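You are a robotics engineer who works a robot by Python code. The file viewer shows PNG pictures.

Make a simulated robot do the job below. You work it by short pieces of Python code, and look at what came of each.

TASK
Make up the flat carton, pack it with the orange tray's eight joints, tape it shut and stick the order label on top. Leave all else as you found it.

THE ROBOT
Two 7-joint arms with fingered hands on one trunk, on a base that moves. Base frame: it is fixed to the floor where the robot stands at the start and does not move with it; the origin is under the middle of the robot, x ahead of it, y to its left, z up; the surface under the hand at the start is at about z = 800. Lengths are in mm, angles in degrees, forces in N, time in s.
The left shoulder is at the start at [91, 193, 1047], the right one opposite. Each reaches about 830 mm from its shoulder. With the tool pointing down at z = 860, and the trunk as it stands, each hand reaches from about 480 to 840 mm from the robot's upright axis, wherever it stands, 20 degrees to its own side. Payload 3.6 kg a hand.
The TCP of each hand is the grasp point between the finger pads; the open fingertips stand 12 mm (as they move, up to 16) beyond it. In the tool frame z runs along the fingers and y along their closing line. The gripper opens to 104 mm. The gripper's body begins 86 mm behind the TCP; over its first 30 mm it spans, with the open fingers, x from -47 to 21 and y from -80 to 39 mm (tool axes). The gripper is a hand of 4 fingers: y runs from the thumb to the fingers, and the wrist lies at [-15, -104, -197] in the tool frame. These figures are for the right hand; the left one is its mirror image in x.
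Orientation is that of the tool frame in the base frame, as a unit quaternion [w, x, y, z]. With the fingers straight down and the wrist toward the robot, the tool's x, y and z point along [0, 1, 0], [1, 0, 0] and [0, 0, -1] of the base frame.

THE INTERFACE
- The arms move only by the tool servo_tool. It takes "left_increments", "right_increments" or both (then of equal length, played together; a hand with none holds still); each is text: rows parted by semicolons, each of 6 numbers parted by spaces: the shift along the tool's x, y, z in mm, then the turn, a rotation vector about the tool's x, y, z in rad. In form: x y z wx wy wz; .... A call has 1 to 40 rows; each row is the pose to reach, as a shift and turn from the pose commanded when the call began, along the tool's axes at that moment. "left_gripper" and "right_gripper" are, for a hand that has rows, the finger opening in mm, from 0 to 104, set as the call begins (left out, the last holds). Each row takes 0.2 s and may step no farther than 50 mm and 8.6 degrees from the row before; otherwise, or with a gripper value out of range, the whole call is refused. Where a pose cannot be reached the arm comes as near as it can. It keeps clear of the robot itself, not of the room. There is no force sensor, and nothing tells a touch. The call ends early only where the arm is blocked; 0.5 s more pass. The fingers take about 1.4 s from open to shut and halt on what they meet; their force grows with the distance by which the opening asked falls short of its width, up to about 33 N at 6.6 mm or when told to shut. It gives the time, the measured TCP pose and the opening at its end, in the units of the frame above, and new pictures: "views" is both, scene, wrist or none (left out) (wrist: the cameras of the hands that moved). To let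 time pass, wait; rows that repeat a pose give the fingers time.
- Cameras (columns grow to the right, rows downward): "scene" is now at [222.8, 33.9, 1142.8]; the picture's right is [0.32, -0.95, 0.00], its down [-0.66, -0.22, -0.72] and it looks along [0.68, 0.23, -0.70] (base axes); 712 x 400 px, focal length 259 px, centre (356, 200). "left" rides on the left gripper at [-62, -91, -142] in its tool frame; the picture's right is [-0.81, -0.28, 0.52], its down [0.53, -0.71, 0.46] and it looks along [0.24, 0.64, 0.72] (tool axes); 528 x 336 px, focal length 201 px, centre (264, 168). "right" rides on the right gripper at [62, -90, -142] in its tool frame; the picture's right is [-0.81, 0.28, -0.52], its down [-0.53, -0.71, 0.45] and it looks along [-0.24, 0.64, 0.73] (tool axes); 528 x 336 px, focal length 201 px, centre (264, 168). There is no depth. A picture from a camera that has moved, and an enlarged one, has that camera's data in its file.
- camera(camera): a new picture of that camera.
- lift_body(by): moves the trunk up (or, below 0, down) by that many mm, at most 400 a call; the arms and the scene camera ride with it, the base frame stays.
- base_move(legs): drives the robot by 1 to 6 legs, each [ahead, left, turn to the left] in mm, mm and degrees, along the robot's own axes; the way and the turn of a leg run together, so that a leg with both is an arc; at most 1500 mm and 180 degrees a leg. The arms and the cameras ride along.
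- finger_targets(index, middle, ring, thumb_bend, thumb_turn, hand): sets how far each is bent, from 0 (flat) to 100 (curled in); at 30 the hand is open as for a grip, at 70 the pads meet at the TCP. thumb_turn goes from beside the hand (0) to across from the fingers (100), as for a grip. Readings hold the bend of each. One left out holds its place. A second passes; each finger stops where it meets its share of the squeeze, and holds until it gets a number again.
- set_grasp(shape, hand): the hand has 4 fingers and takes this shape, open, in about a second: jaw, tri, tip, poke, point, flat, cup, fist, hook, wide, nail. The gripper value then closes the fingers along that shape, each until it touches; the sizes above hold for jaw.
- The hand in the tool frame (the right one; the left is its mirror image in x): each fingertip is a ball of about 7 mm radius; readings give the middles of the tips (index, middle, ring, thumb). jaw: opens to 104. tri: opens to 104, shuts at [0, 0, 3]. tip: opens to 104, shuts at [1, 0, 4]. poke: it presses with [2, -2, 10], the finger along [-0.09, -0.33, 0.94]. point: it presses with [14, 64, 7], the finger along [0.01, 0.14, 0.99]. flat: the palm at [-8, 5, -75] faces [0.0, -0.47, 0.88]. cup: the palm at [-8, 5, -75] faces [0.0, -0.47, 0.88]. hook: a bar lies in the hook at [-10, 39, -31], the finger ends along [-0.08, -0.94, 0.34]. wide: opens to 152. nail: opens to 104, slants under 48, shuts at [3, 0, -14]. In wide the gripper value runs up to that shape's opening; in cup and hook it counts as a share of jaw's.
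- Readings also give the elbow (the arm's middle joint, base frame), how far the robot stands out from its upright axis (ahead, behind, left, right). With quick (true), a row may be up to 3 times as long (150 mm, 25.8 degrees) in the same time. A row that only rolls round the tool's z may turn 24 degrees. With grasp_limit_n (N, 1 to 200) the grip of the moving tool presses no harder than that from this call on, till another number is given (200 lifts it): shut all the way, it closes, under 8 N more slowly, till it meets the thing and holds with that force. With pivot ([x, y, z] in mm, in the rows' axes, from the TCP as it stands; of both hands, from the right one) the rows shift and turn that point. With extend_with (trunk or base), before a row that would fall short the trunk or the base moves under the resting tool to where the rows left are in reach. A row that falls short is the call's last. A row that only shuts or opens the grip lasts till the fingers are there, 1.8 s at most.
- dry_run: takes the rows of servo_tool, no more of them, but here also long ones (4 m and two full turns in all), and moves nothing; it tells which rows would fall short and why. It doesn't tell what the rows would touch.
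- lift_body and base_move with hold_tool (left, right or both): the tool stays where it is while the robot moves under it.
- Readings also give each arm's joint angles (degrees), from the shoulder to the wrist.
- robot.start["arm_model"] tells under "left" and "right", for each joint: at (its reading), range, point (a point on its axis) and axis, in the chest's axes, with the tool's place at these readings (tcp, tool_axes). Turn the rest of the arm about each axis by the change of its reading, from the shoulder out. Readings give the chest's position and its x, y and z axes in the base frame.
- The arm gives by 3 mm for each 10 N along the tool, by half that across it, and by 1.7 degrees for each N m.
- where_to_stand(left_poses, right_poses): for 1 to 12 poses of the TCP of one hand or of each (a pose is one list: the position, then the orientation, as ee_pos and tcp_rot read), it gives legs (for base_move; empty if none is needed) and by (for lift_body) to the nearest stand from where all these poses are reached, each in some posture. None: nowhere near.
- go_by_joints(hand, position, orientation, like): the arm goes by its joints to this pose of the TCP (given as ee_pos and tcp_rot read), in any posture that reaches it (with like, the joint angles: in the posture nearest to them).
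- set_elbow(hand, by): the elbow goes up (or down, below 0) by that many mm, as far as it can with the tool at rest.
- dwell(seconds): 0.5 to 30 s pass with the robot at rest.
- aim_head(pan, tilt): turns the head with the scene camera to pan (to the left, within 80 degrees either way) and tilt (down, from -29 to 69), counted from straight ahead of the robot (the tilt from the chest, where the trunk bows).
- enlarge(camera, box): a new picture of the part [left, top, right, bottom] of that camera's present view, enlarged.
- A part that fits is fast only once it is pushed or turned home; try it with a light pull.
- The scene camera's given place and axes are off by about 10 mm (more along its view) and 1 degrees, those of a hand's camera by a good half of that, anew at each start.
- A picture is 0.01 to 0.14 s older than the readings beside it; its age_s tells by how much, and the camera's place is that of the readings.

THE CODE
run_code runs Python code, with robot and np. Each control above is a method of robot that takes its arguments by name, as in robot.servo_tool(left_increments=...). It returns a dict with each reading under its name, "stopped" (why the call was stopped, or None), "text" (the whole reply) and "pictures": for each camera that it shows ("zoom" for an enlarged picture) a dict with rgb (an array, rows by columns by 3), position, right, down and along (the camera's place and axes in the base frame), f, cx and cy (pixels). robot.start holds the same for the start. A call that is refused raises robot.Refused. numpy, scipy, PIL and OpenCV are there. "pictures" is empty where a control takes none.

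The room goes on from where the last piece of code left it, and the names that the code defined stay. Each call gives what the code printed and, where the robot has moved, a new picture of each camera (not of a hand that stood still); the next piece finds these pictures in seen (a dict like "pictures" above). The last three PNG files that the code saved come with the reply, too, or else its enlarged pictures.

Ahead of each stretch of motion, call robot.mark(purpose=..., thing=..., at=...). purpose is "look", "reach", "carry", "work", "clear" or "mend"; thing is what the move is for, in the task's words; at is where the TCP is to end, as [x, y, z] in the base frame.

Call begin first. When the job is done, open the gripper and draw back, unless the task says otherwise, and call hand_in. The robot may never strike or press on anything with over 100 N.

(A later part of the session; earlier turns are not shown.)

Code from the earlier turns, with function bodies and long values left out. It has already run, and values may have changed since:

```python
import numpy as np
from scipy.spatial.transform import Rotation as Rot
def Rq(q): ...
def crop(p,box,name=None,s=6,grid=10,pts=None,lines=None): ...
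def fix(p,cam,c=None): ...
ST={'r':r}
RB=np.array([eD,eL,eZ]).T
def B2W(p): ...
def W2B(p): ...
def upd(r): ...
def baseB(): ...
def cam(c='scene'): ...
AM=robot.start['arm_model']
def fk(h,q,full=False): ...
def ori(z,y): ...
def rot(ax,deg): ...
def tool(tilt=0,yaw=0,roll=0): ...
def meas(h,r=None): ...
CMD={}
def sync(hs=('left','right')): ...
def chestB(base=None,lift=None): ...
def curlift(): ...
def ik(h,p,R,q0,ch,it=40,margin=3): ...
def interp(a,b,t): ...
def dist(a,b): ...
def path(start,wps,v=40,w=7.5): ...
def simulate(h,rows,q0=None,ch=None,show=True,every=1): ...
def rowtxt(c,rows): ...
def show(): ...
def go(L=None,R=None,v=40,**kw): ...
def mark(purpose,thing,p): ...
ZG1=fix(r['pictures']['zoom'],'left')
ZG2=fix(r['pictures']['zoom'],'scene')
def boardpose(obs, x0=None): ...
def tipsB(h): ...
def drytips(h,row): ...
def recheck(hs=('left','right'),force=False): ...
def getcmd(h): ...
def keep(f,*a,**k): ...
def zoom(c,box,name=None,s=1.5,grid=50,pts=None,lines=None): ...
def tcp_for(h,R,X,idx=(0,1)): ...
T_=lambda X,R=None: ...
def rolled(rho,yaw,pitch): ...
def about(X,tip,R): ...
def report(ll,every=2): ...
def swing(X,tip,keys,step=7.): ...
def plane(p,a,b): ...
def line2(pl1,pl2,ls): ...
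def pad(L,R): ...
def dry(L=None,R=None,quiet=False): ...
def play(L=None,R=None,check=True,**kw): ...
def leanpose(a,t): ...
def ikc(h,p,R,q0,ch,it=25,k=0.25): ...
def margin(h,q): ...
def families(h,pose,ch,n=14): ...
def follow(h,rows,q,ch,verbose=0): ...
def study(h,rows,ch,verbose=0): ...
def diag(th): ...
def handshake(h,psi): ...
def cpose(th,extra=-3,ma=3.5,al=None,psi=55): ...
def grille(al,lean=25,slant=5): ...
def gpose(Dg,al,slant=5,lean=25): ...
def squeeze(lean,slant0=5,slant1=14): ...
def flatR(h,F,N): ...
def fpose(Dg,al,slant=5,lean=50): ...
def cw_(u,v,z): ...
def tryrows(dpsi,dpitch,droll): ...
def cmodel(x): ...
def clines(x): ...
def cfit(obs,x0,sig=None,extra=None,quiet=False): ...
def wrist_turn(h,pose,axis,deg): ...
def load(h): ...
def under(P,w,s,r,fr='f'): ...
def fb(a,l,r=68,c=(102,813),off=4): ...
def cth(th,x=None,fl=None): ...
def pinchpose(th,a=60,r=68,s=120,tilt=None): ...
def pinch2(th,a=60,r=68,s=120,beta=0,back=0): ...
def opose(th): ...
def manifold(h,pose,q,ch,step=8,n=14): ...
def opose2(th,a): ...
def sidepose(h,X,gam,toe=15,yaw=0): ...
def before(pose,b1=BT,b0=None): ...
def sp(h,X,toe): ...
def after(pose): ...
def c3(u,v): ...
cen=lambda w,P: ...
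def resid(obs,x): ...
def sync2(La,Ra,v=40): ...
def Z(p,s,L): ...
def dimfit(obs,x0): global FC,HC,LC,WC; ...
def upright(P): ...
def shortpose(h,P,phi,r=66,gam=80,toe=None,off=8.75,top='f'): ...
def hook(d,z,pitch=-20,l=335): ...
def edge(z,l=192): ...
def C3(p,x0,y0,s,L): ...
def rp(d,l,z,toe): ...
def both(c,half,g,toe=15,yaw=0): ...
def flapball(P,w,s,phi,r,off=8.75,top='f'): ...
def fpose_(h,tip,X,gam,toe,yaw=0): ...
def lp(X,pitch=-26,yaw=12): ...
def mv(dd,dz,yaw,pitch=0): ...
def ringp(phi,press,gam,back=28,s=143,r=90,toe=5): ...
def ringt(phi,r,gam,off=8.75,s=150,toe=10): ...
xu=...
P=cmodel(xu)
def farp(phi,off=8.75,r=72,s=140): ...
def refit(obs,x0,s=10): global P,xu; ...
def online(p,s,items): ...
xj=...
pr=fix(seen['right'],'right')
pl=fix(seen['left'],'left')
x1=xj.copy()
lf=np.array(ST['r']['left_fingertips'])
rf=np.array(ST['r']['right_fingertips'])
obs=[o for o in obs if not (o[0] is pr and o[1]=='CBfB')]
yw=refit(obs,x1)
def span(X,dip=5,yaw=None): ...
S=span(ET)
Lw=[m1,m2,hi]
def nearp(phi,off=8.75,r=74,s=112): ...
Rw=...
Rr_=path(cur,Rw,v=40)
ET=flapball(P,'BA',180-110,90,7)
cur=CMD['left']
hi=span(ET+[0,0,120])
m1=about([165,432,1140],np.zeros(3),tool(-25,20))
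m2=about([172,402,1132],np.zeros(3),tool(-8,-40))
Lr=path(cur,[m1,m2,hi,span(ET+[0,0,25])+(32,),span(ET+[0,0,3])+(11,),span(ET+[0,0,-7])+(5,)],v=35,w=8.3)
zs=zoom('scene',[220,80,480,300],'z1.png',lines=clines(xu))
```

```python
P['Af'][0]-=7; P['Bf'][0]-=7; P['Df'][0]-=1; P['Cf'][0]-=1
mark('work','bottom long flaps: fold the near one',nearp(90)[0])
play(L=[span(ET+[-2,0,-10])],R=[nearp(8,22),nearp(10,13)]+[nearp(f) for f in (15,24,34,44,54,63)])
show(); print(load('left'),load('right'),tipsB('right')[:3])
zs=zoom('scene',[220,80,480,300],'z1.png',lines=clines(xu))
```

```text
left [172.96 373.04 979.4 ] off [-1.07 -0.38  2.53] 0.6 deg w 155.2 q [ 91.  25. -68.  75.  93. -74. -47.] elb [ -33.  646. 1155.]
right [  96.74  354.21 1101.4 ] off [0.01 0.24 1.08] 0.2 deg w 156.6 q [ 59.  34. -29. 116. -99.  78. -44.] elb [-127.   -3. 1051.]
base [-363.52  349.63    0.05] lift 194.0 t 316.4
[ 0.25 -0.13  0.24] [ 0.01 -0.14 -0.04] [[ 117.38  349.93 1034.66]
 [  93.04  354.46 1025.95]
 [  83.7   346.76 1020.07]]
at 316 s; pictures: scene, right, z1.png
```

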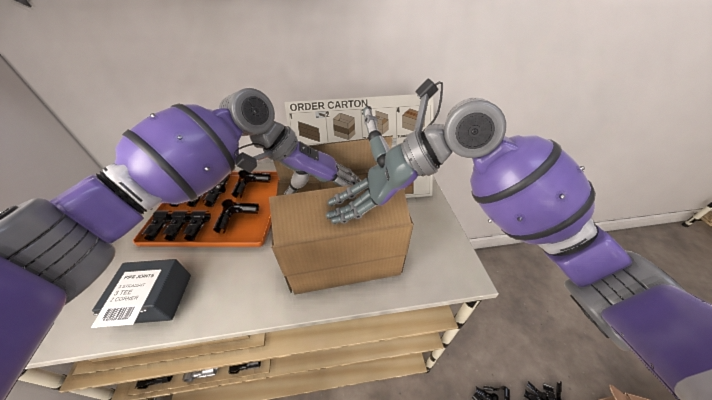

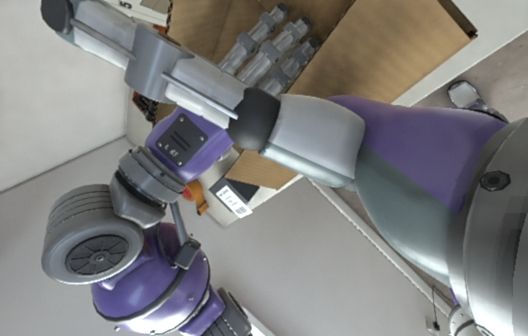

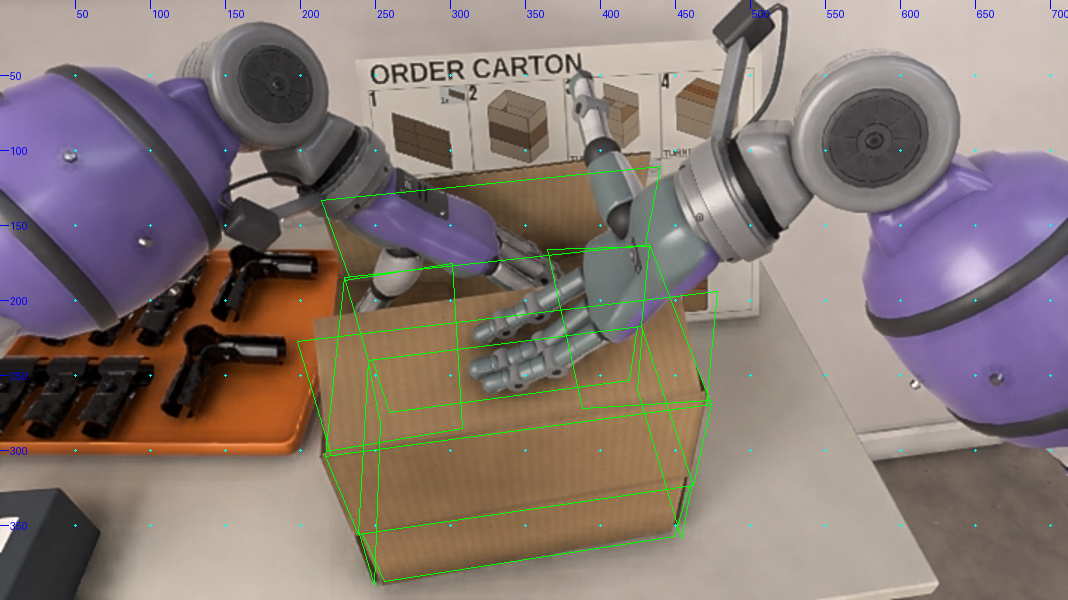

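```python
P['Af'][0]+=6; P['Bf'][0]+=6; P['Df'][0]+=8; P['Cf'][0]+=8
TJ=np.array([11,59,4.])
def hookp(phi,off=8.75,r=72,s=215,pitch=None): return about(flapball(P,'CB',s,phi,r,off),TJ,tool(np.interp(phi,[0,45,90],[-12,-10,-8]) if pitch is None else pitch,0))
cur=CMD['left']
Lw=[span(ET+[0,0,10])+(10,),span(ET+[2,0,50])+(20,),span(ET+[4,0,125])+(38,)]
Lr=path(cur,Lw); Rr_=[nearp(68),nearp(73),nearp(77),nearp(80),nearp(85),nearp(90,10),nearp(90,5),nearp(90,0)]
play(L=Lr,R=Rr_)
H0=hookp(8,30)
Lr2=path(CMD['left'],[(H0[0]+[-3,0,62],H0[1]),H0+(22,)],v=35,w=8.3)
mark('reach','bottom long flaps: the far one',H0[0])
play(L=Lr2,gl=104)
show(); print(load('right'),tipsB('left'),tipsB('right')[:3],ST['r']['left_fingertips'])
zs=zoom('scene',[220,80,480,300],'z1.png',lines=clines(xu))
```

```text
left [ 206.19  401.48 1096.5 ] off [-2.09 -0.56 14.7 ] 3.1 deg w 104.9 q [109.  26. -77.  88.  64. -88.  60.] elb [ -24.  656. 1245.]
right [ 126.84  361.22 1070.2 ] off [-0.65 -0.29  8.52] 0.5 deg w 153.0 q [ 65.  29. -34. 103. -99.  84. -43.] elb [ -99.   21. 1059.]
base [-363.62  349.6     0.05] lift 194.0 t 322.0
[-0.26  0.13 -0.02] [[ 268.76  396.26 1086.22]
 [ 264.14  413.32 1083.76]
 [ 264.55  428.77 1087.13]
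 [ 147.22  401.67 1103.77]] [[ 142.05  349.48  999.74]
 [ 113.28  357.68  999.44]
 [ 104.69  349.48 1000.44]] [[-5.2, 63.4, 0.8], [11.9, 59.2, 3.7], [27.3, 59.1, 0.1], [0.2, -59.4, 1.7]]
at 322 s; pictures: scene, right, left, z1.png
```

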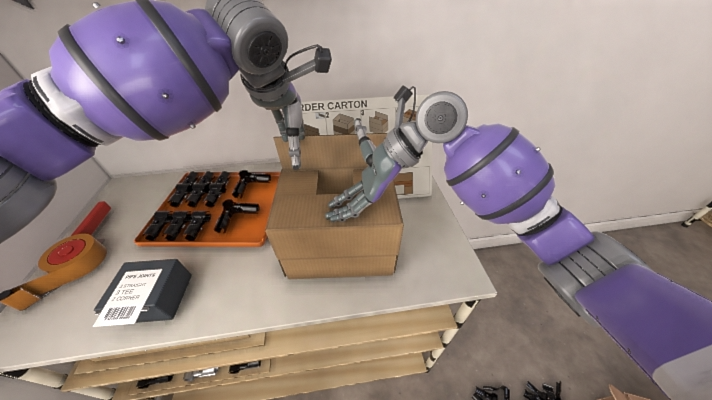

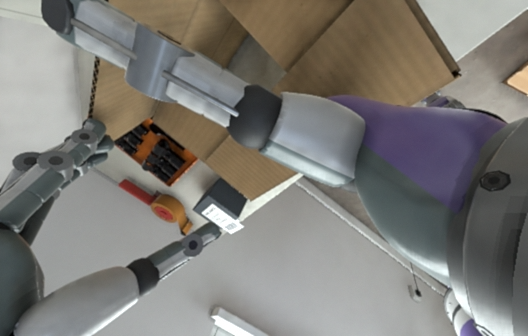

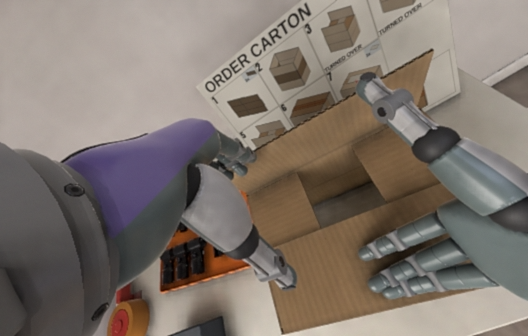

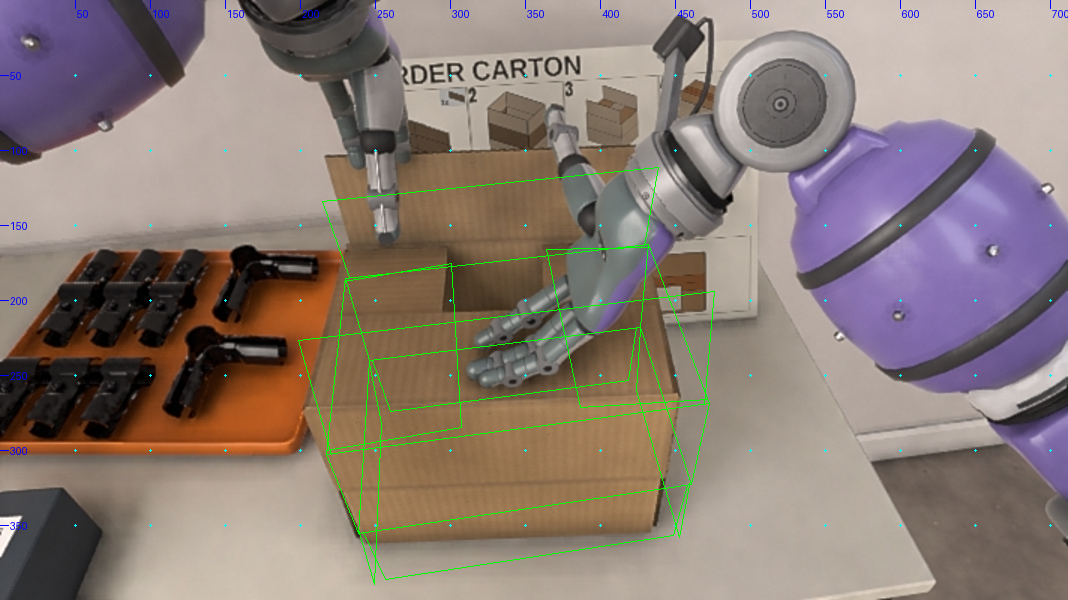

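```python
pr=fix(seen['right'],'right'); pl=fix(seen['left'],'left')
obs=Z(zs,1.5,[('ADfA',331,313),('Af',303,409),('Df',680,400),('Ar',339,488),('Dr',662,482),('ADrA',360,542),('ADrD',651,531),('BArA',356,538),('DCrD',657,526),('CBfB',325,156),('Bf',343,245),('BAfB',447,249),('DCfC',544,246)])+Z(pl,1,[('CBfC',434,49),('Cf',421,116),('Af',281,334),('ADfA',270,251),('BAfB',298,170),('DCfC',354,146)])
x1=xu.copy(); x1[0]+=35; x1[7]=90; x1[8]=90; x1[10]=90; x1[9]=0; x1[3]=4; x1[5]=-4
yw=refit(obs,x1); print(yw)
```

```text
pos [108.05 476.3  991.74] rot [ 6.1  89.62 -5.36] theta 92.3 front [90. 87. -2. 93.] rear [ 2. -3. -6. -3.] res mm 9.1
[('DCrD', [1.0, 7.0]), ('DCfC', [-5.0, -1.0]), ('Cf', [1.0, -9.0]), ('ADfA', [-8.0, 1.0])]
{'Af': array([108., 476., 992.]), 'Bf': array([287., 461., 992.]), 'Cf': array([254., 203., 990.]), 'Df': array([ 75., 218., 990.])}
-4.99951021427174
at 322 s; pictures: none, as the robot has not moved
```

```python
def hookp(phi,off=8.75,r=72,s=212,pitch=None): return about(flapball(P,'CB',s,phi,r,off),TJ,tool(np.interp(phi,[0,45,90],[-10,-9,-8]) if pitch is None else pitch,-7))
cur=CMD['left']; H0=hookp(0,28)
Lw=[(cur[0]+[0,0,18],cur[1],9),(cur[0]+[5,0,36],cur[1],18),(H0[0]+[-4,0,40],H0[1],20),H0+(20,)]
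Lr=path(cur,Lw)
arc=[hookp(0,18),hookp(2,10)]+[hookp(f) for f in (9,18,28,38,48)]
print(dry(Lr+arc,None),[(p+R@TJ).round(0).tolist() for p,R in Lr+arc])
play(L=Lr); print(tipsB('left')[:3],load('left'))
if dist(meas('left'),CMD['left'])[0]<5:
    mark('work','bottom long flaps: fold the far one',hookp(90)[0])
    play(L=arc)
show(); print(load('left'),load('right'),tipsB('left'))
zs=zoom('scene',[220,80,480,300],'z1.png',lines=clines(xu))
```

```text
every row is in reach
True [[265.0, 413.0, 1075.0], [265.0, 413.0, 1084.0], [268.0, 413.0, 1093.0], [270.0, 413.0, 1102.0], [288.0, 411.0, 1102.0], [305.0, 409.0, 1102.0], [306.0, 409.0, 1089.0], [308.0, 409.0, 1076.0], [309.0, 409.0, 1062.0], [299.0, 411.0, 1062.0], [289.0, 412.0, 1063.0], [279.0, 413.0, 1063.0], [267.0, 415.0, 1062.0], [255.0, 416.0, 1058.0], [244.0, 418.0, 1053.0], [234.0, 419.0, 1045.0]]
[[ 304.09  391.3  1067.92]
 [ 308.73  409.47 1066.42]
 [ 311.12  424.68 1070.01]] [ 0.03 -0.14 -0.02]
left [ 174.72  415.98 1061.1 ] off [-0.7   0.8   2.81] 0.2 deg w 104.8 q [105.  33. -78.  99.  63. -85.  58.] elb [ -36.  685. 1222.]
right [ 127.65  361.62 1071.  ] off [0.16 0.11 9.32] 1.0 deg w 153.0 q [ 65.  29. -34. 103. -98.  84. -42.] elb [ -99.   18. 1061.]
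base [-363.49  349.54    0.05] lift 194.0 t 326.3
[-0.01 -0.11  0.04] [-0.23  0.52 -0.04] [[ 231.39  402.14 1048.94]
 [ 235.6   419.76 1047.82]
 [ 235.99  436.03 1052.01]
 [ 116.21  423.29 1068.46]]
at 326 s; pictures: scene, right, left, z1.png
```

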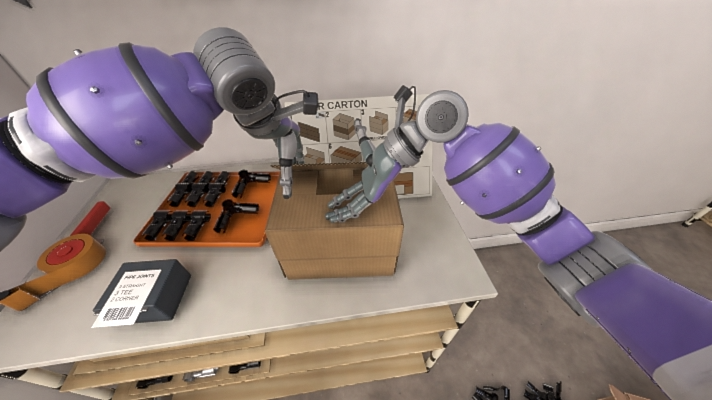

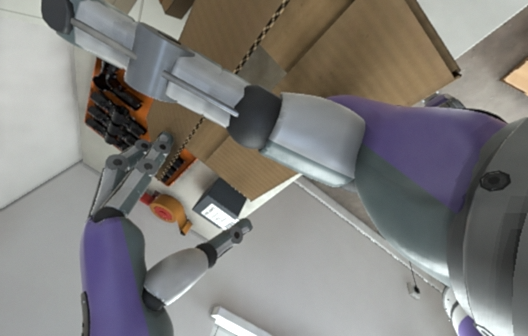

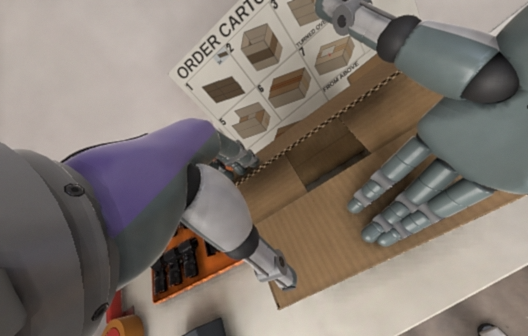

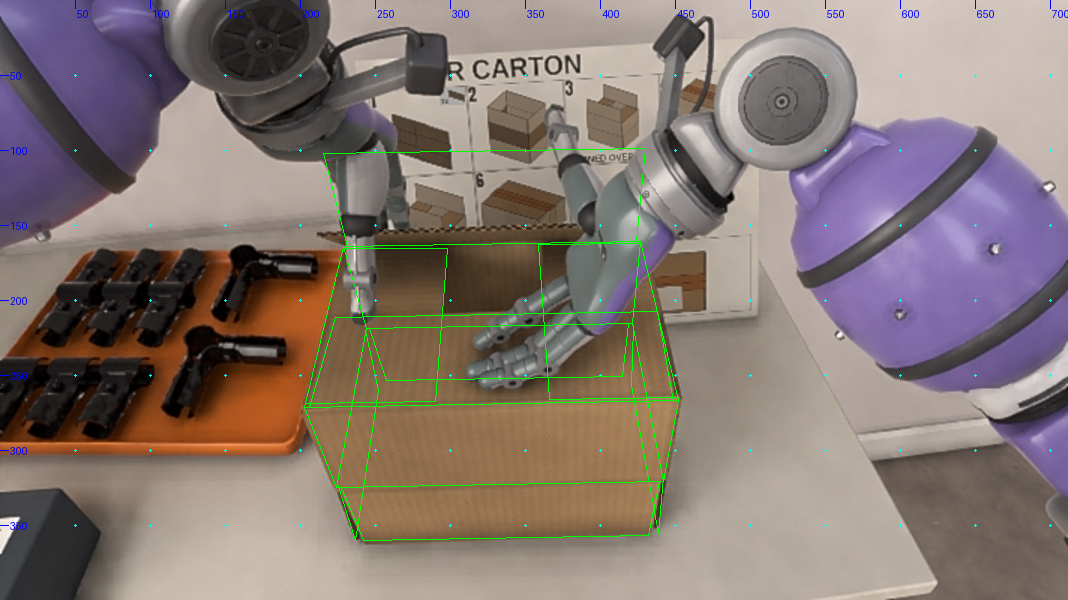

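```python
play(L=[hookp(f) for f in (58,68,77,84)]+[hookp(90,9),hookp(90,4),hookp(90,2)])
show(); print(load('left'),load('right'),tipsB('left'))
zs=zoom('scene',[240,150,440,290],'z1.png'); ZC=zs; ZCl=cam('left'); ZCr=cam('right')
crop(ZCl,(180,60,528,336),'z2.png',3,20)
```

```text
left [ 151.3   417.85 1010.9 ] off [ 0.23 -0.45  6.23] 1.5 deg w 102.9 q [100.  36. -81. 108.  55. -81.  64.] elb [ -47.  705. 1200.]
right [ 127.82  359.98 1070.7 ] off [ 0.33 -1.53  9.02] 1.0 deg w 152.9 q [ 65.  29. -34. 103. -98.  84. -42.] elb [ -99.   18. 1061.]
base [-363.49  349.54    0.05] lift 194.0 t 328.3
[-0.04 -0.87 -0.  ] [-0.19  0.53 -0.03] [[ 206.55  404.64 1001.  ]
 [ 209.87  421.77 1000.2 ]
 [ 212.9   437.81 1004.13]
 [  92.56  425.26 1015.97]]
at 328 s; pictures: scene, left, z1.png, z2.png
```

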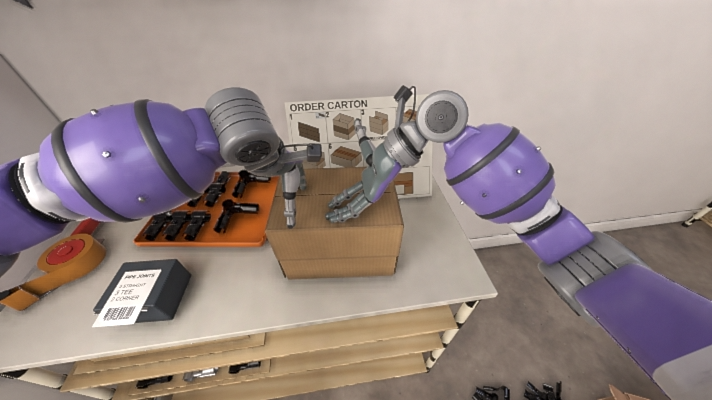

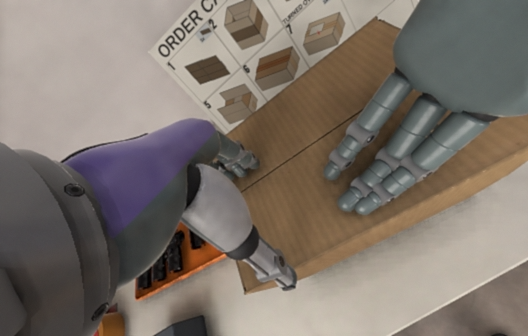

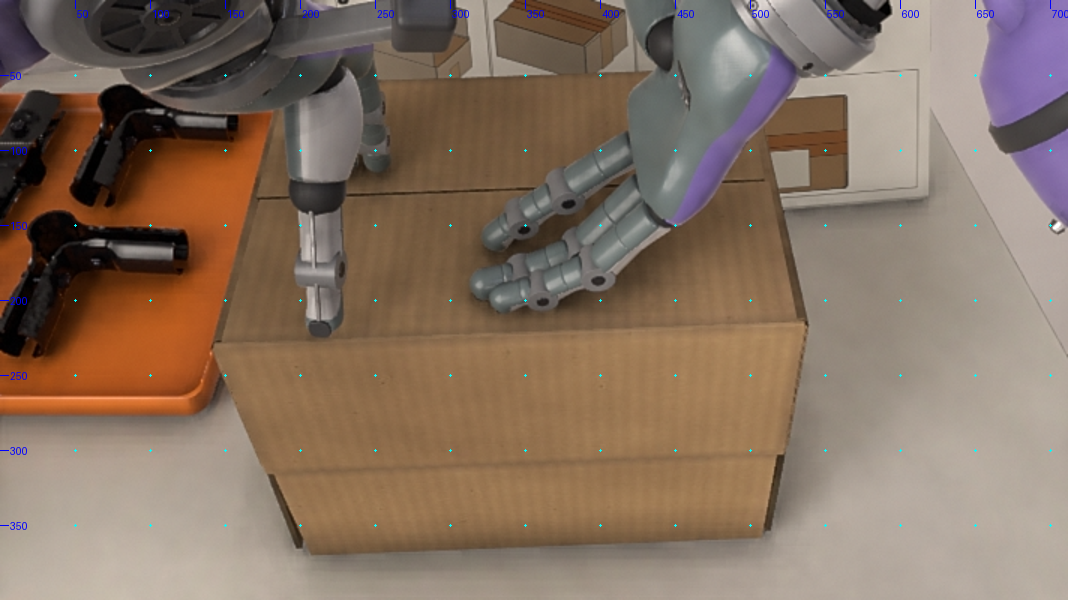

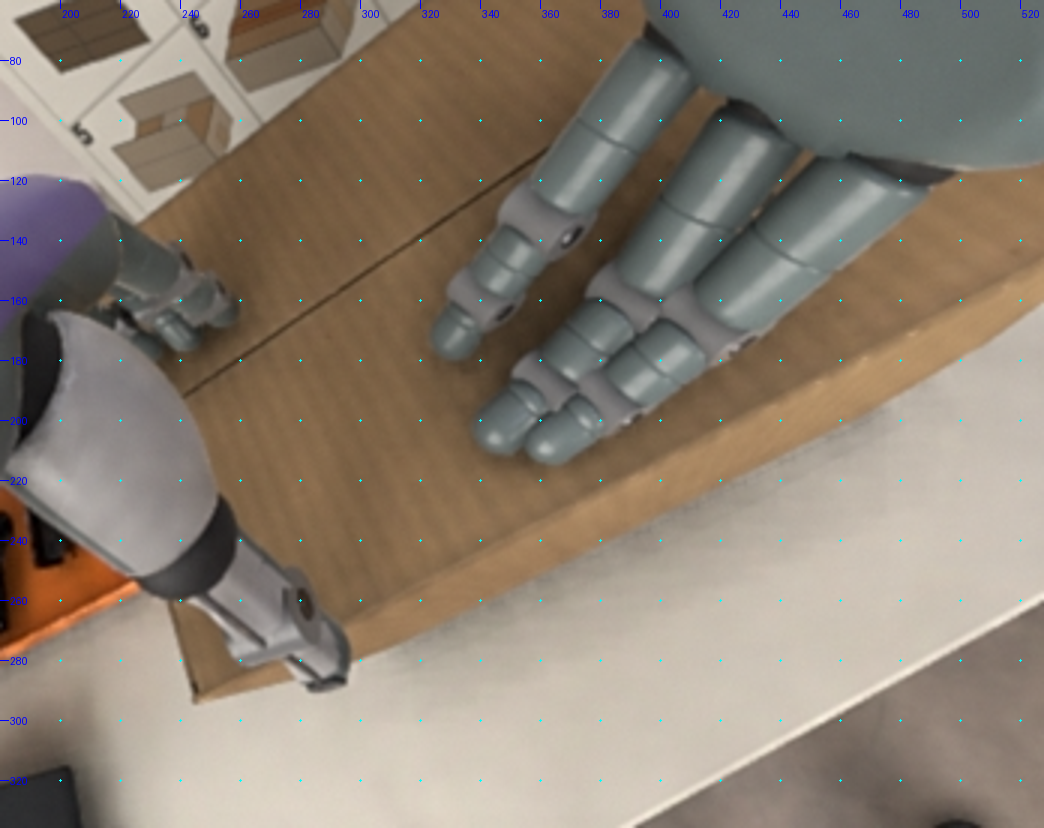

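```python
import inspect
show()
```

```text
left [ 151.3   417.85 1010.9 ] off [ 0.23 -0.45  6.23] 1.5 deg w 102.9 q [100.  36. -81. 108.  55. -81.  64.] elb [ -47.  705. 1200.]
right [ 127.82  359.98 1070.7 ] off [ 0.33 -1.53  9.02] 1.0 deg w 152.9 q [ 65.  29. -34. 103. -98.  84. -42.] elb [ -99.   18. 1061.]
base [-363.49  349.54    0.05] lift 194.0 t 328.3
at 328 s; pictures: none, as the robot has not moved
```

```python
import os
print(sorted([f for f in os.listdir('.') if f.endswith('.png')])[:200])
for n,Zg in (('g1.png',ZG1),('g2.png',ZG2)):
    print(Zg['rgb'].shape, W2B(Zg['position']), RB.T@Zg['along'], Zg['f'])
    crop(Zg,(0,0,Zg['rgb'].shape[1],Zg['rgb'].shape[0]),n,1.5,0)
S=cam('scene'); crop(S,(0,0,712,400),'s.png',2,50)
```

```text
['a.png', 'b.png', 'c.png', 'g1.png', 'g2.png', 'l.png', 'r.png', 's.png', 'z1.png', 'z2.png', 'z3.png']
(336, 528, 3) [  -1.36  603.54 1224.63] [ 0.65  0.24 -0.72] 642.1
(400, 712, 3) [-157.65  354.79 1242.33] [ 0.76  0.01 -0.65] 797.8
at 328 s; pictures: g1.png, g2.png, s.png
```

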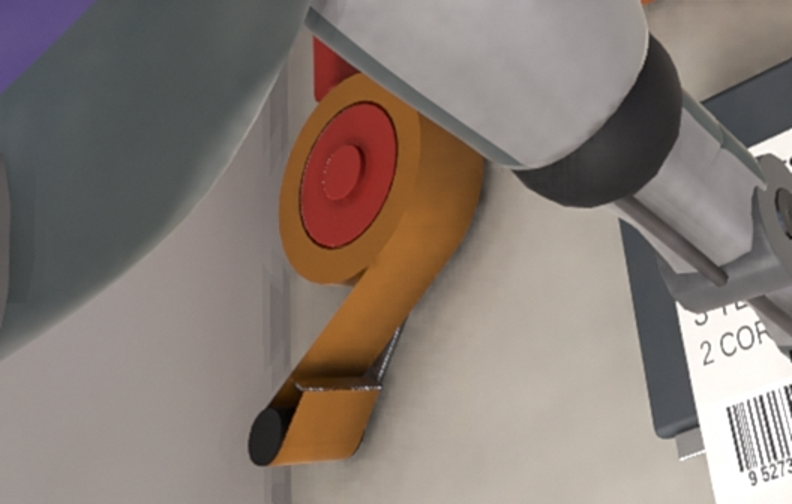

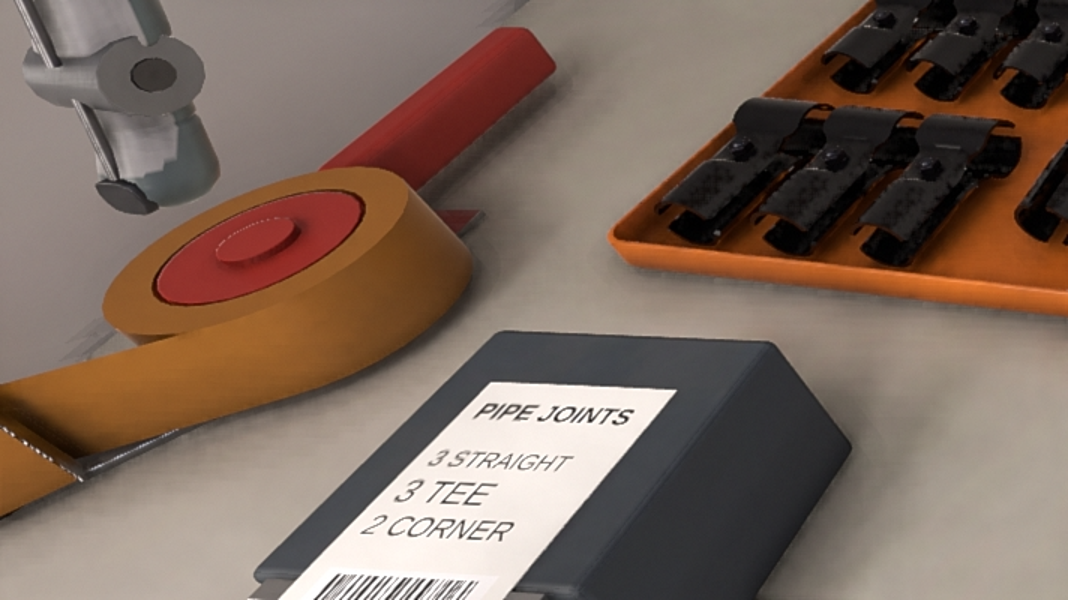

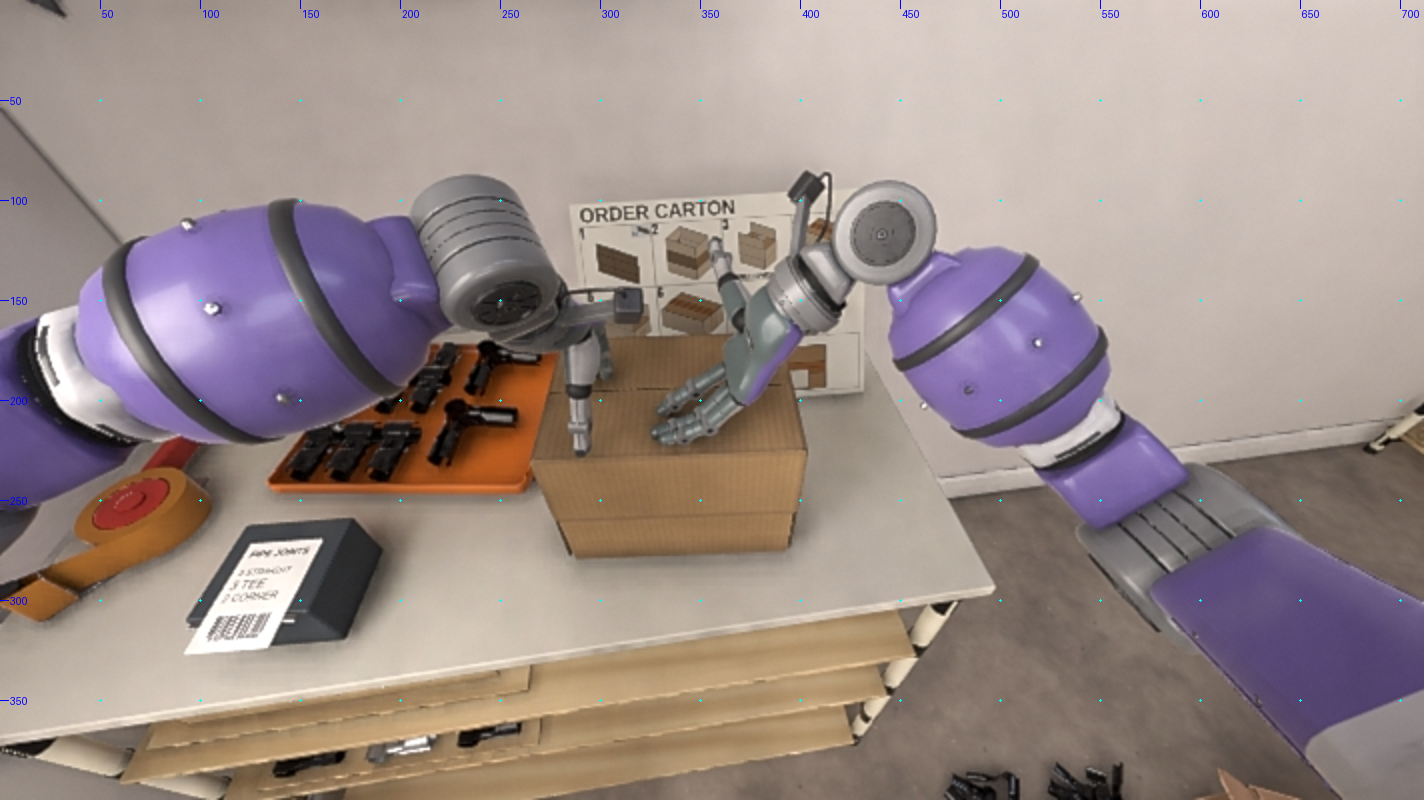

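```python
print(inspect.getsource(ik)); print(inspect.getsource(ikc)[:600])
print(np.array(AM['right']['range'])); print(np.array(AM['left']['range']))
print({k:v for k,v in ST['r'].items() if k not in ('text','pictures') and ('stand' in k or 'out' in k or 'chest' in k)})
print(ST['r']['text'][-900:])
for base,lift in (((-300,755,25),0),((-305,760,30),0),((-305,760,30),-50),((-310,770,35),30)):
    ch=chestB(base,lift); print(base,lift)
    for tl in (0,12):
        pose=(np.array([322,1035,822.]),rot([0,1,0],-tl)@tool(0,90))
        for q,pts in families('right',pose,ch,20): print('  tilt',tl,q.round(0),'sh',pts[1].round(0),'elb',pts[3].round(0),'wr',pts[5].round(0))
```

```text
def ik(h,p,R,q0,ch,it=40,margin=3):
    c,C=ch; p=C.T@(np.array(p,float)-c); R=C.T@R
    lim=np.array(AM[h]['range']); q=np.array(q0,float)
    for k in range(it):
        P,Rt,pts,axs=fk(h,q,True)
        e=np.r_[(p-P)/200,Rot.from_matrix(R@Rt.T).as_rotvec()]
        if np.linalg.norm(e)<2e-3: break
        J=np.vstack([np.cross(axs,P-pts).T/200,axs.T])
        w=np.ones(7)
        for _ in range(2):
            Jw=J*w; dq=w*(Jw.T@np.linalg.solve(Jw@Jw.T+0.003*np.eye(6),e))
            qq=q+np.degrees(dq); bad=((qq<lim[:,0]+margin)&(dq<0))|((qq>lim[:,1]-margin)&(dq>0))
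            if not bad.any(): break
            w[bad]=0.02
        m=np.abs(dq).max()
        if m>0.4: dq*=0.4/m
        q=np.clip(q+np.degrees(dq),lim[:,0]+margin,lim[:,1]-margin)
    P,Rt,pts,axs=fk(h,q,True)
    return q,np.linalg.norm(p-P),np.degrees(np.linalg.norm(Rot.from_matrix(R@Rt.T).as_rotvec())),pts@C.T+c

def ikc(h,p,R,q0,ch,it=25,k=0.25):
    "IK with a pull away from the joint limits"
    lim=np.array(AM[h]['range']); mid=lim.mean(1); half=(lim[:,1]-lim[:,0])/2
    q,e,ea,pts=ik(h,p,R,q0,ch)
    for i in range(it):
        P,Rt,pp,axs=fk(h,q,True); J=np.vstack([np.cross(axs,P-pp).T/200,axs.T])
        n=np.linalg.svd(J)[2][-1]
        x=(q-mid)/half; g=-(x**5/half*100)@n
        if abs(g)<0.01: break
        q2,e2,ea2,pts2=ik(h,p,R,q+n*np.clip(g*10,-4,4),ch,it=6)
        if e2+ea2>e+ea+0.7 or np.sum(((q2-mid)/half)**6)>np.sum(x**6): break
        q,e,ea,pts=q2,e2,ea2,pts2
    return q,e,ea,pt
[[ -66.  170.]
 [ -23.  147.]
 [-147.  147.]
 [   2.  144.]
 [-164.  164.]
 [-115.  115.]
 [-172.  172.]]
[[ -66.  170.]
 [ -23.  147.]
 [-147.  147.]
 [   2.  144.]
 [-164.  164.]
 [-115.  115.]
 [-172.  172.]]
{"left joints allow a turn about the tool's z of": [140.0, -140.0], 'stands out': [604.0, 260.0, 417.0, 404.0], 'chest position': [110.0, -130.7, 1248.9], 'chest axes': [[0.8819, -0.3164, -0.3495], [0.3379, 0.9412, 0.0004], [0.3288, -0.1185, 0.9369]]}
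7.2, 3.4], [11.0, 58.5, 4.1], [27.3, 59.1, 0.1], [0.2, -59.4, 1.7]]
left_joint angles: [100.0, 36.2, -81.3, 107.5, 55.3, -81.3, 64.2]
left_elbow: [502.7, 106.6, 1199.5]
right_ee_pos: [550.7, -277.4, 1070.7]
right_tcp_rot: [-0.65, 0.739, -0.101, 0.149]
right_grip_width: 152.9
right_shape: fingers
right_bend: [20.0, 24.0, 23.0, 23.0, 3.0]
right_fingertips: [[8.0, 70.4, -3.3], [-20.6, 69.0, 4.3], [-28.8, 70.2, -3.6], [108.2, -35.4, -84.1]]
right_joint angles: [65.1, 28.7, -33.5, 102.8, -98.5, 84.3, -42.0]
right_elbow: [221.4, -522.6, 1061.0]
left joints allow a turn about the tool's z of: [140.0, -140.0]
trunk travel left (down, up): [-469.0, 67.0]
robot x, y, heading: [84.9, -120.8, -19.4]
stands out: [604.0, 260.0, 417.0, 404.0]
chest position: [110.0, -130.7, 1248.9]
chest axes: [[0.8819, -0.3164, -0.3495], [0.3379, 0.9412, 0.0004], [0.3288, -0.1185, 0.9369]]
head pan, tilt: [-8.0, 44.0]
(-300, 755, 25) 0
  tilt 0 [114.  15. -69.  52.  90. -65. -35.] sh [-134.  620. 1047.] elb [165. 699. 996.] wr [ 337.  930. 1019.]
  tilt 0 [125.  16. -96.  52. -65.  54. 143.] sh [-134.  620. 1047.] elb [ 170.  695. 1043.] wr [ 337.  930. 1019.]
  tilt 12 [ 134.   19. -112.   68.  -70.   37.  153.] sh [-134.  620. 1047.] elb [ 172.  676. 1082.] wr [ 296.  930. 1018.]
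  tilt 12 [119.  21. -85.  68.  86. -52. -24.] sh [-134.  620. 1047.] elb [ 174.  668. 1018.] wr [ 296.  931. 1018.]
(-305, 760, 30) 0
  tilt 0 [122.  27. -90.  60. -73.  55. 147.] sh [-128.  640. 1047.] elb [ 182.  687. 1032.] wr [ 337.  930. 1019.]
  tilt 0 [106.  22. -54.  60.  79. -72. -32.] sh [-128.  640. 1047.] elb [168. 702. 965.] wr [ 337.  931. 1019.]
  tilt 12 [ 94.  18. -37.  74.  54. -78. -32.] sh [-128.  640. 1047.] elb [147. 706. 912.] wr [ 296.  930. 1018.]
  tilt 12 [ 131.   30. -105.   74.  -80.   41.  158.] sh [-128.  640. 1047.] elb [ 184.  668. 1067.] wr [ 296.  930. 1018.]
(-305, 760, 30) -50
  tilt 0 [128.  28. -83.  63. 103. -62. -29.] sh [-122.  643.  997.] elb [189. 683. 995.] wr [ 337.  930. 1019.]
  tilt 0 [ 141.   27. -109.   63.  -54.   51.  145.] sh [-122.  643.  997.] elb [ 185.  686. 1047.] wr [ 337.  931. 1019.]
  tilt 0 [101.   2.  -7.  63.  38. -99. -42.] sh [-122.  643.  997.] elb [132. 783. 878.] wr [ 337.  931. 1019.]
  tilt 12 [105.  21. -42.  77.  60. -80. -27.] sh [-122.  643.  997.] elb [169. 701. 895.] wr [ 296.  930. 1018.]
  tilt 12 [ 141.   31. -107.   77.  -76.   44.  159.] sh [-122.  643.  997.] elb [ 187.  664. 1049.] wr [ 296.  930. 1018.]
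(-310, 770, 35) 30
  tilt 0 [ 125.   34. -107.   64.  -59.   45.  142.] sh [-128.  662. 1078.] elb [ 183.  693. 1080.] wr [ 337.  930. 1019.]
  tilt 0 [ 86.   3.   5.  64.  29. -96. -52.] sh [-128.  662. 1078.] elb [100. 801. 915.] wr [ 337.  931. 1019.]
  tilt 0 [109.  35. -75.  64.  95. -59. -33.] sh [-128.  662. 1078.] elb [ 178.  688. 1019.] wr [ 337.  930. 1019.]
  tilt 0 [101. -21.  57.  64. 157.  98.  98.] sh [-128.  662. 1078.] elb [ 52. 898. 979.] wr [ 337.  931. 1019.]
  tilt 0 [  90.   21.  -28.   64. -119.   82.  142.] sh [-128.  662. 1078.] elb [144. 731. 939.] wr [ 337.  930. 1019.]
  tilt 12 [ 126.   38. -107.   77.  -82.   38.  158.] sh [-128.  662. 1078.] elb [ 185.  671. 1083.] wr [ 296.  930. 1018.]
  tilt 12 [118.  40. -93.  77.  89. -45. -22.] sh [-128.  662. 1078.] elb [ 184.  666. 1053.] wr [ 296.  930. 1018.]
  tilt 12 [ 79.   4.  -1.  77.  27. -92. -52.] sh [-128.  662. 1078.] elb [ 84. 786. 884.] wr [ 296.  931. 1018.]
at 328 s; pictures: none, as the robot has not moved
```

```python
def gunR(eps,yaw=0):
    "gun axes u (handle), v (roll side), w (hub) for travel along +l turned by yaw"
    e=np.radians(eps); u=np.array([0,np.cos(e),np.sin(e)]); v=np.array([0,-np.sin(e),np.cos(e)]); G=np.array([u,v,-np.cross(u,v)]).T
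    return rot([0,0,1],yaw)@G
def gunpose0(X,eps,yaw=0,gu=186,gv=26):
    G=gunR(eps,yaw); u,v,w=G.T
    return np.array(X,float)+gu*u+gv*v-8*w, np.array([-u,-v,-w]).T
print(np.linalg.det(gunpose0([0,0,0],90)[1]))
pick=(np.array([322,1035,820.]),tool(0,90))
c0=np.array([165,205.]); ty=rot([0,0,1],-6)@np.array([0,1,0.])
def seam(s,z): return np.r_[c0,0]+s*ty+[0,0,z]
work=[gunpose0(seam(-12,945),100,-6),gunpose0(seam(-12,994),100,-6),gunpose0(seam(0,1006),90,-6),gunpose0(seam(130,1006),80,-6),gunpose0(seam(262,1006),50,-6),gunpose0(seam(274,945),45,-6),gunpose0(seam(274,945),70,-6)]
chp=chestB((-305,760,30),0)
for q0 in ([122,27,-90,60,-73,55,147],[106,22,-54,60,79,-72,-32]):
    up=(pick[0]+[-100,-150,250],pick[1])
    rows=path(pick,[up],v=60); o=follow('right',rows,np.array(q0,float),chp); print('lifted',o[-1][0].round(0))
    for base,lift in (((-400,350,0),150),((-400,350,-10),100),((-400,380,10),100),((-380,350,0),50)):
        ch=chestB(base,lift); T=rot([0,0,1],base[2]-30)
        st=(np.r_[base[:2],0]+T@(up[0]-[-305,760,0])+[0,0,lift],T@up[1])
        rows=path(st,[work[0]],v=40); o2=follow('right',rows,o[-1][0],ch); o3=follow('right',path(work[0],work[1:],v=30),o2[-1][0],ch)
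        print('  ',base,lift,'at start',o2[-1][0].round(0),'err',max(x[1] for x in o2).round(0),'elb',o2[-1][3][3].round(0),'| end',o3[-1][0].round(0),'err',max(x[1] for x in o3).round(0),'margin',min(margin('right',x[0]) for x in o2+o3),'elb',o3[-1][3][3].round(0),'wr',o3[-1][3][5].round(0))
```

```text
1.0
lifted [148.  53. -79.  95. -65.  80. 169.]
   (-400, 350, 0) 150 at start [  38.   59.  -15.  126. -154.   15.  135.] err 0.0 elb [-272. -107. 1045.] | end [ 122.    4. -101.   95. -161.   59.  167.] err 2.0 margin (np.float64(2.742518045909378), 5) elb [ -29.  163. 1241.] wr [   3.  446. 1192.]
   (-400, 350, -10) 100 at start [  73.   55.  -41.  123. -150.   20.  139.] err 0.0 elb [-256. -120. 1027.] | end [ 124.   -7.  -90.   89. -160.   57.  157.] err 76.0 margin (np.float64(3.0), 2) elb [ -52.  159. 1180.] wr [  -0.  444. 1179.]
   (-400, 380, 10) 100 at start [ 168.  110. -136.  132. -152.    9.  148.] err 0.0 elb [-283. -100. 1067.] | end [ 127.   24.  -94.  112. -161.   68.  163.] err 0.0 margin (np.float64(2.034094542461361), 1) elb [  10.  155. 1193.] wr [  -0.  444. 1179.]
   (-380, 350, 0) 50 at start [  54.   75.  -11.  136. -150.   23.  153.] err 0.0 elb [-237. -142. 1028.] | end [ 125.    5.  -79.  103. -158.   73.  149.] err 0.0 margin (np.float64(5.087532740065143), 7) elb [  15.  160. 1123.] wr [  -0.  444. 1179.]
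lifted [126.  45. -47.  95. 100. -96.  -6.]
   (-400, 350, 0) 150 at start [ 47.  69. -30. 126. -16. -13.   4.] err 0.0 elb [-267. -129. 1095.] | end [103.   5. -82.  96.   8. -63. -32.] err 0.0 margin (np.float64(8.670885504561484), 2) elb [ -31.  158. 1143.] wr [  -0.  444. 1179.]
   (-400, 350, -10) 100 at start [ 77.  58. -47. 123.  21. -18. -30.] err 0.0 elb [-257. -127. 1043.] | end [118.  -7. -84.  89.  17. -59. -30.] err 78.0 margin (np.float64(3.0), 2) elb [ -50.  160. 1150.] wr [  -0.  444. 1179.]
   (-400, 380, 10) 100 at start [ 136.  104. -111.  132.  -40.  -11.   42.] err 0.0 elb [-283. -109. 1124.] | end [102.  20. -67. 112.  12. -75. -42.] err 0.0 margin (np.float64(7.599802291789672), 4) elb [   8.  172. 1079.] wr [  -0.  444. 1179.]
   (-380, 350, 0) 50 at start [ 78.  84. -39. 136.   7. -20.   1.] err 0.0 elb [-245. -151. 1079.] | end [123.   4. -77. 103.  21. -73. -33.] err 0.0 margin (np.float64(7.262696145490793), 4) elb [  15.  162. 1114.] wr [  -0.  444. 1179.]
at 328 s; pictures: none, as the robot has not moved
```

```python
def wpose(pose):
    q=Rot.from_matrix(RB@pose[1]).as_quat(); return [float(x) for x in np.r_[B2W(pose[0]).round(1),q[3],q[:3]]]
Rpick=rot([0,1,0],-8)@tool(0,90)
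pick=(np.array([322,1035,820.]),Rpick)
w=robot.where_to_stand(right_poses=[wpose(pick)]); print(w['text'][:600])
BT=np.array([-305,725,30.])
ch0=chestB(BT,0); ch1=chestB(BT,194); chn=chestB()
for q,pts in families('right',pick,ch0,12): print('pick',q.round(0),'elb',pts[3].round(0),'wr',pts[5].round(0),np.linalg.norm(pts[5]-pts[1]).round(0))
Rtrav=(np.array([235,930,1180.]),Rpick)
Rt_now=before(Rtrav,BT); print('right travel now',Rt_now[0])
qn,e,ea,pts=ikc('right',*Rt_now,[106,35,-54,90,79,-85,-20],chn); print(qn.round(0),e,ea,pts[3].round(0),pts[5].round(0))
# joint-space sweep
up=(CMD['right'][0]+[0,0,100],CMD['right'][1]); qa=ik('right',*up,ST['r']['right_joint angles'],chn)[0]
for t in np.linspace(0,1,7):
    P_,Rt,pp,ax=fk('right',qa+(qn-qa)*t,True); print((chn[1]@P_+chn[0]).round(0),'wr',(chn[1]@pp[5]+chn[0]).round(0))
# left tucked
for tl,yaw,X in ((10,-15,(450,70,1090)),(25,-20,(480,50,1090)),(35,-25,(490,30,1110)),(35,-10,(490,90,1110))):
    b=baseB(); pose=(np.array([b[0]+X[0],b[1]+X[1],X[2]]),tool(tl,yaw))
    o=follow('left',path(CMD['left'],[(CMD['left'][0]+[0,0,80],None),pose]),np.array(ST['r']['left_joint angles']),chn)
    q,e,ea,pts=o[-1]; A=[after((p,np.eye(3)))[0].round(0) for p in (pts[3],pts[5],pose[0])]
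    print(tl,yaw,q.round(0),e.round(0),'at the gun: elb',A[0],'wr',A[1],'tcp',A[2])
```

```text
legs: [[75.0, 450.0, 0.0], [0.0, 0.0, 30.0]]
by: -300.0
pick [124.  23. -93.  61.  99. -49. -28.] elb [ 178.  673. 1038.] wr [ 310.  930. 1017.] 546.0
pick [ 94.   1. -16.  61.  37. -85. -43.] elb [115. 746. 908.] wr [ 309.  930. 1017.] 546.0
pick [ 130.   22. -106.   61.  -69.   43.  150.] elb [ 177.  677. 1063.] wr [ 309.  931. 1017.] 546.0
right travel now [ 206.75  257.58 1180.  ]
[109.  35. -61.  85.  86. -80. -14.] 0.1043178251884125 0.023813504541796735 [ -47.   -1. 1247.] [ 144.  173. 1377.]
[ 127.  362. 1162.] wr [  98.  177. 1284.]
[ 109.  407. 1301.] wr [ 107.  184. 1299.]
[ 153.  381. 1421.] wr [ 116.  188. 1314.]
[ 251.  327. 1451.] wr [ 124.  189. 1329.]
[ 329.  287. 1378.] wr [ 131.  187. 1344.]
[ 316.  271. 1258.] wr [ 138.  182. 1360.]
[ 207.  258. 1180.] wr [ 144.  173. 1377.]
10 -15 [106.  48. -80. 135.  48. -82.  72.] 0.0 at the gun: elb [-267. 1213. 1230.] wr [ -86.  989. 1266.] tcp [  50. 1010. 1090.]
25 -20 [ 99.  49. -82. 136.  26. -71.  74.] 0.0 at the gun: elb [-277. 1213. 1202.] wr [ -92.  992. 1225.] tcp [  86. 1008. 1090.]
35 -25 [ 95.  50. -80. 136.  15. -64.  74.] 0.0 at the gun: elb [-283. 1212. 1188.] wr [ -95.  993. 1212.] tcp [ 105.  996. 1110.]
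35 -10 [ 98.  53. -84. 141.  11. -78.  83.] 0.0 at the gun: elb [-300. 1218. 1201.] wr [-117.  994. 1212.] tcp [  75. 1048. 1110.]
at 328 s; pictures: scene
```

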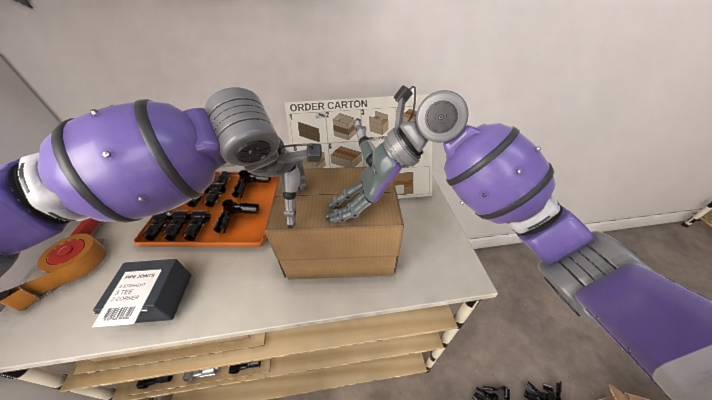

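```python
b=baseB()
qL0=ik('left',CMD['left'][0]+[0,0,85],CMD['left'][1],ST['r']['left_joint angles'],chn)[0]
for tl,yaw,X in ((30,-20,(480,70,1110)),(45,-20,(510,50,1130)),(45,-30,(490,20,1130))):
    pose=(np.array([b[0]+X[0],b[1]+X[1],X[2]]),tool(tl,yaw))
    q=ikc('left',*pose,qL0,chn)[0]; print(tl,yaw,X,'tcp at the gun',after(pose)[0].round(0))
    for qq,pts in manifold('left',pose,q,chn,step=10,n=8):
        A=[after((p,np.eye(3)))[0].round(0) for p in (pts[3],pts[5])]
        if A[0][1]<1075 and margin('left',qq)[0]>3: print('    ',qq.round(0),'elb',A[0],'robot frame',(pts[3]-[b[0],b[1],0]).round(0),'wr',A[1])
```

```text
30 -20 (480, 70, 1110) tcp at the gun [  76. 1025. 1110.]
     [ 48.  16. -19. 139.  17. -90.  18.] elb [-260. 1064.  986.] robot frame [208. 271. 986.] wr [-113. 1007. 1229.]
     [ 44.   4. -13. 139.  13. -93.   5.] elb [-239. 1005.  968.] robot frame [197. 210. 968.] wr [-113. 1007. 1229.]
     [ 42.  -8.  -7. 139.   8. -95.  -8.] elb [-216.  944.  966.] robot frame [186. 145. 966.] wr [-113. 1007. 1229.]
45 -20 (510, 50, 1130) tcp at the gun [ 112. 1023. 1130.]
     [ 35. -13.  -6. 136.   9. -73. -15.] elb [-232.  903.  957.] robot frame [152. 118. 957.] wr [-101. 1001. 1196.]
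     [ 38.  -1. -12. 136.   9. -71.  -1.] elb [-253.  965.  952.] robot frame [164. 182. 952.] wr [-101. 1001. 1196.]
     [ 41.  11. -19. 136.   8. -69.  13.] elb [-272. 1025.  963.] robot frame [179. 244. 963.] wr [-101. 1001. 1196.]
45 -30 (490, 20, 1130) tcp at the gun [ 110.  987. 1130.]
     [ 35. -17.  -4. 137.  19. -78. -23.] elb [-226.  885.  961.] robot frame [148.  99. 961.] wr [-104. 1002. 1196.]
     [ 37.  -4. -10. 137.  20. -73. -10.] elb [-249.  947.  951.] robot frame [159. 164. 951.] wr [-104. 1002. 1196.]
     [ 39.   8. -16. 137.  19. -69.   3.] elb [-269. 1008.  958.] robot frame [173. 228. 958.] wr [-104. 1002. 1196.]
     [ 44.  19. -23. 137.  18. -65.  17.] elb [-285. 1066.  979.] robot frame [188. 285. 979.] wr [-104. 1002. 1196.]
at 328 s; pictures: none, as the robot has not moved
```

```python
pl,pr=CMD['left'][0],CMD['right'][0]
Lw=[(pl+[0,0,30],None),(pl+[0,0,88],None),(pl+[-25,70,110],None)]
Rw=[(pr+[0,0,32],None),(pr+[0,0,92],None),(pr+[0,-110,125],None)]
Lw=[(p,CMD['left'][1]) for p,_ in Lw]; Rw=[(p,CMD['right'][1]) for p,_ in Rw]
L,R=sync2(Lw,Rw,v=30)
mark('clear','bottom flaps of the carton',Rw[-1][0])
play(L,R); show()
S=cam('scene'); crop(S,(220,90,480,300),'s.png',5,20,lines=clines(xu)[:6])
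```

```text
left [ 124.33  487.75 1113.4 ] off [-1.74 -0.55 -1.27] 0.1 deg w 103.7 q [109.  48. -73. 114.  71. -90.  56.] elb [ -85.  755. 1246.]
right [ 126.91  249.44 1190.2 ] off [-0.58 -2.08  3.52] 0.1 deg w 153.7 q [ 75.  39. -21. 100. -82.  98. -42.] elb [ -97.  -31. 1120.]
base [-363.58  349.5     0.05] lift 194.0 t 330.4
at 330 s; pictures: scene, right, left, s.png
```

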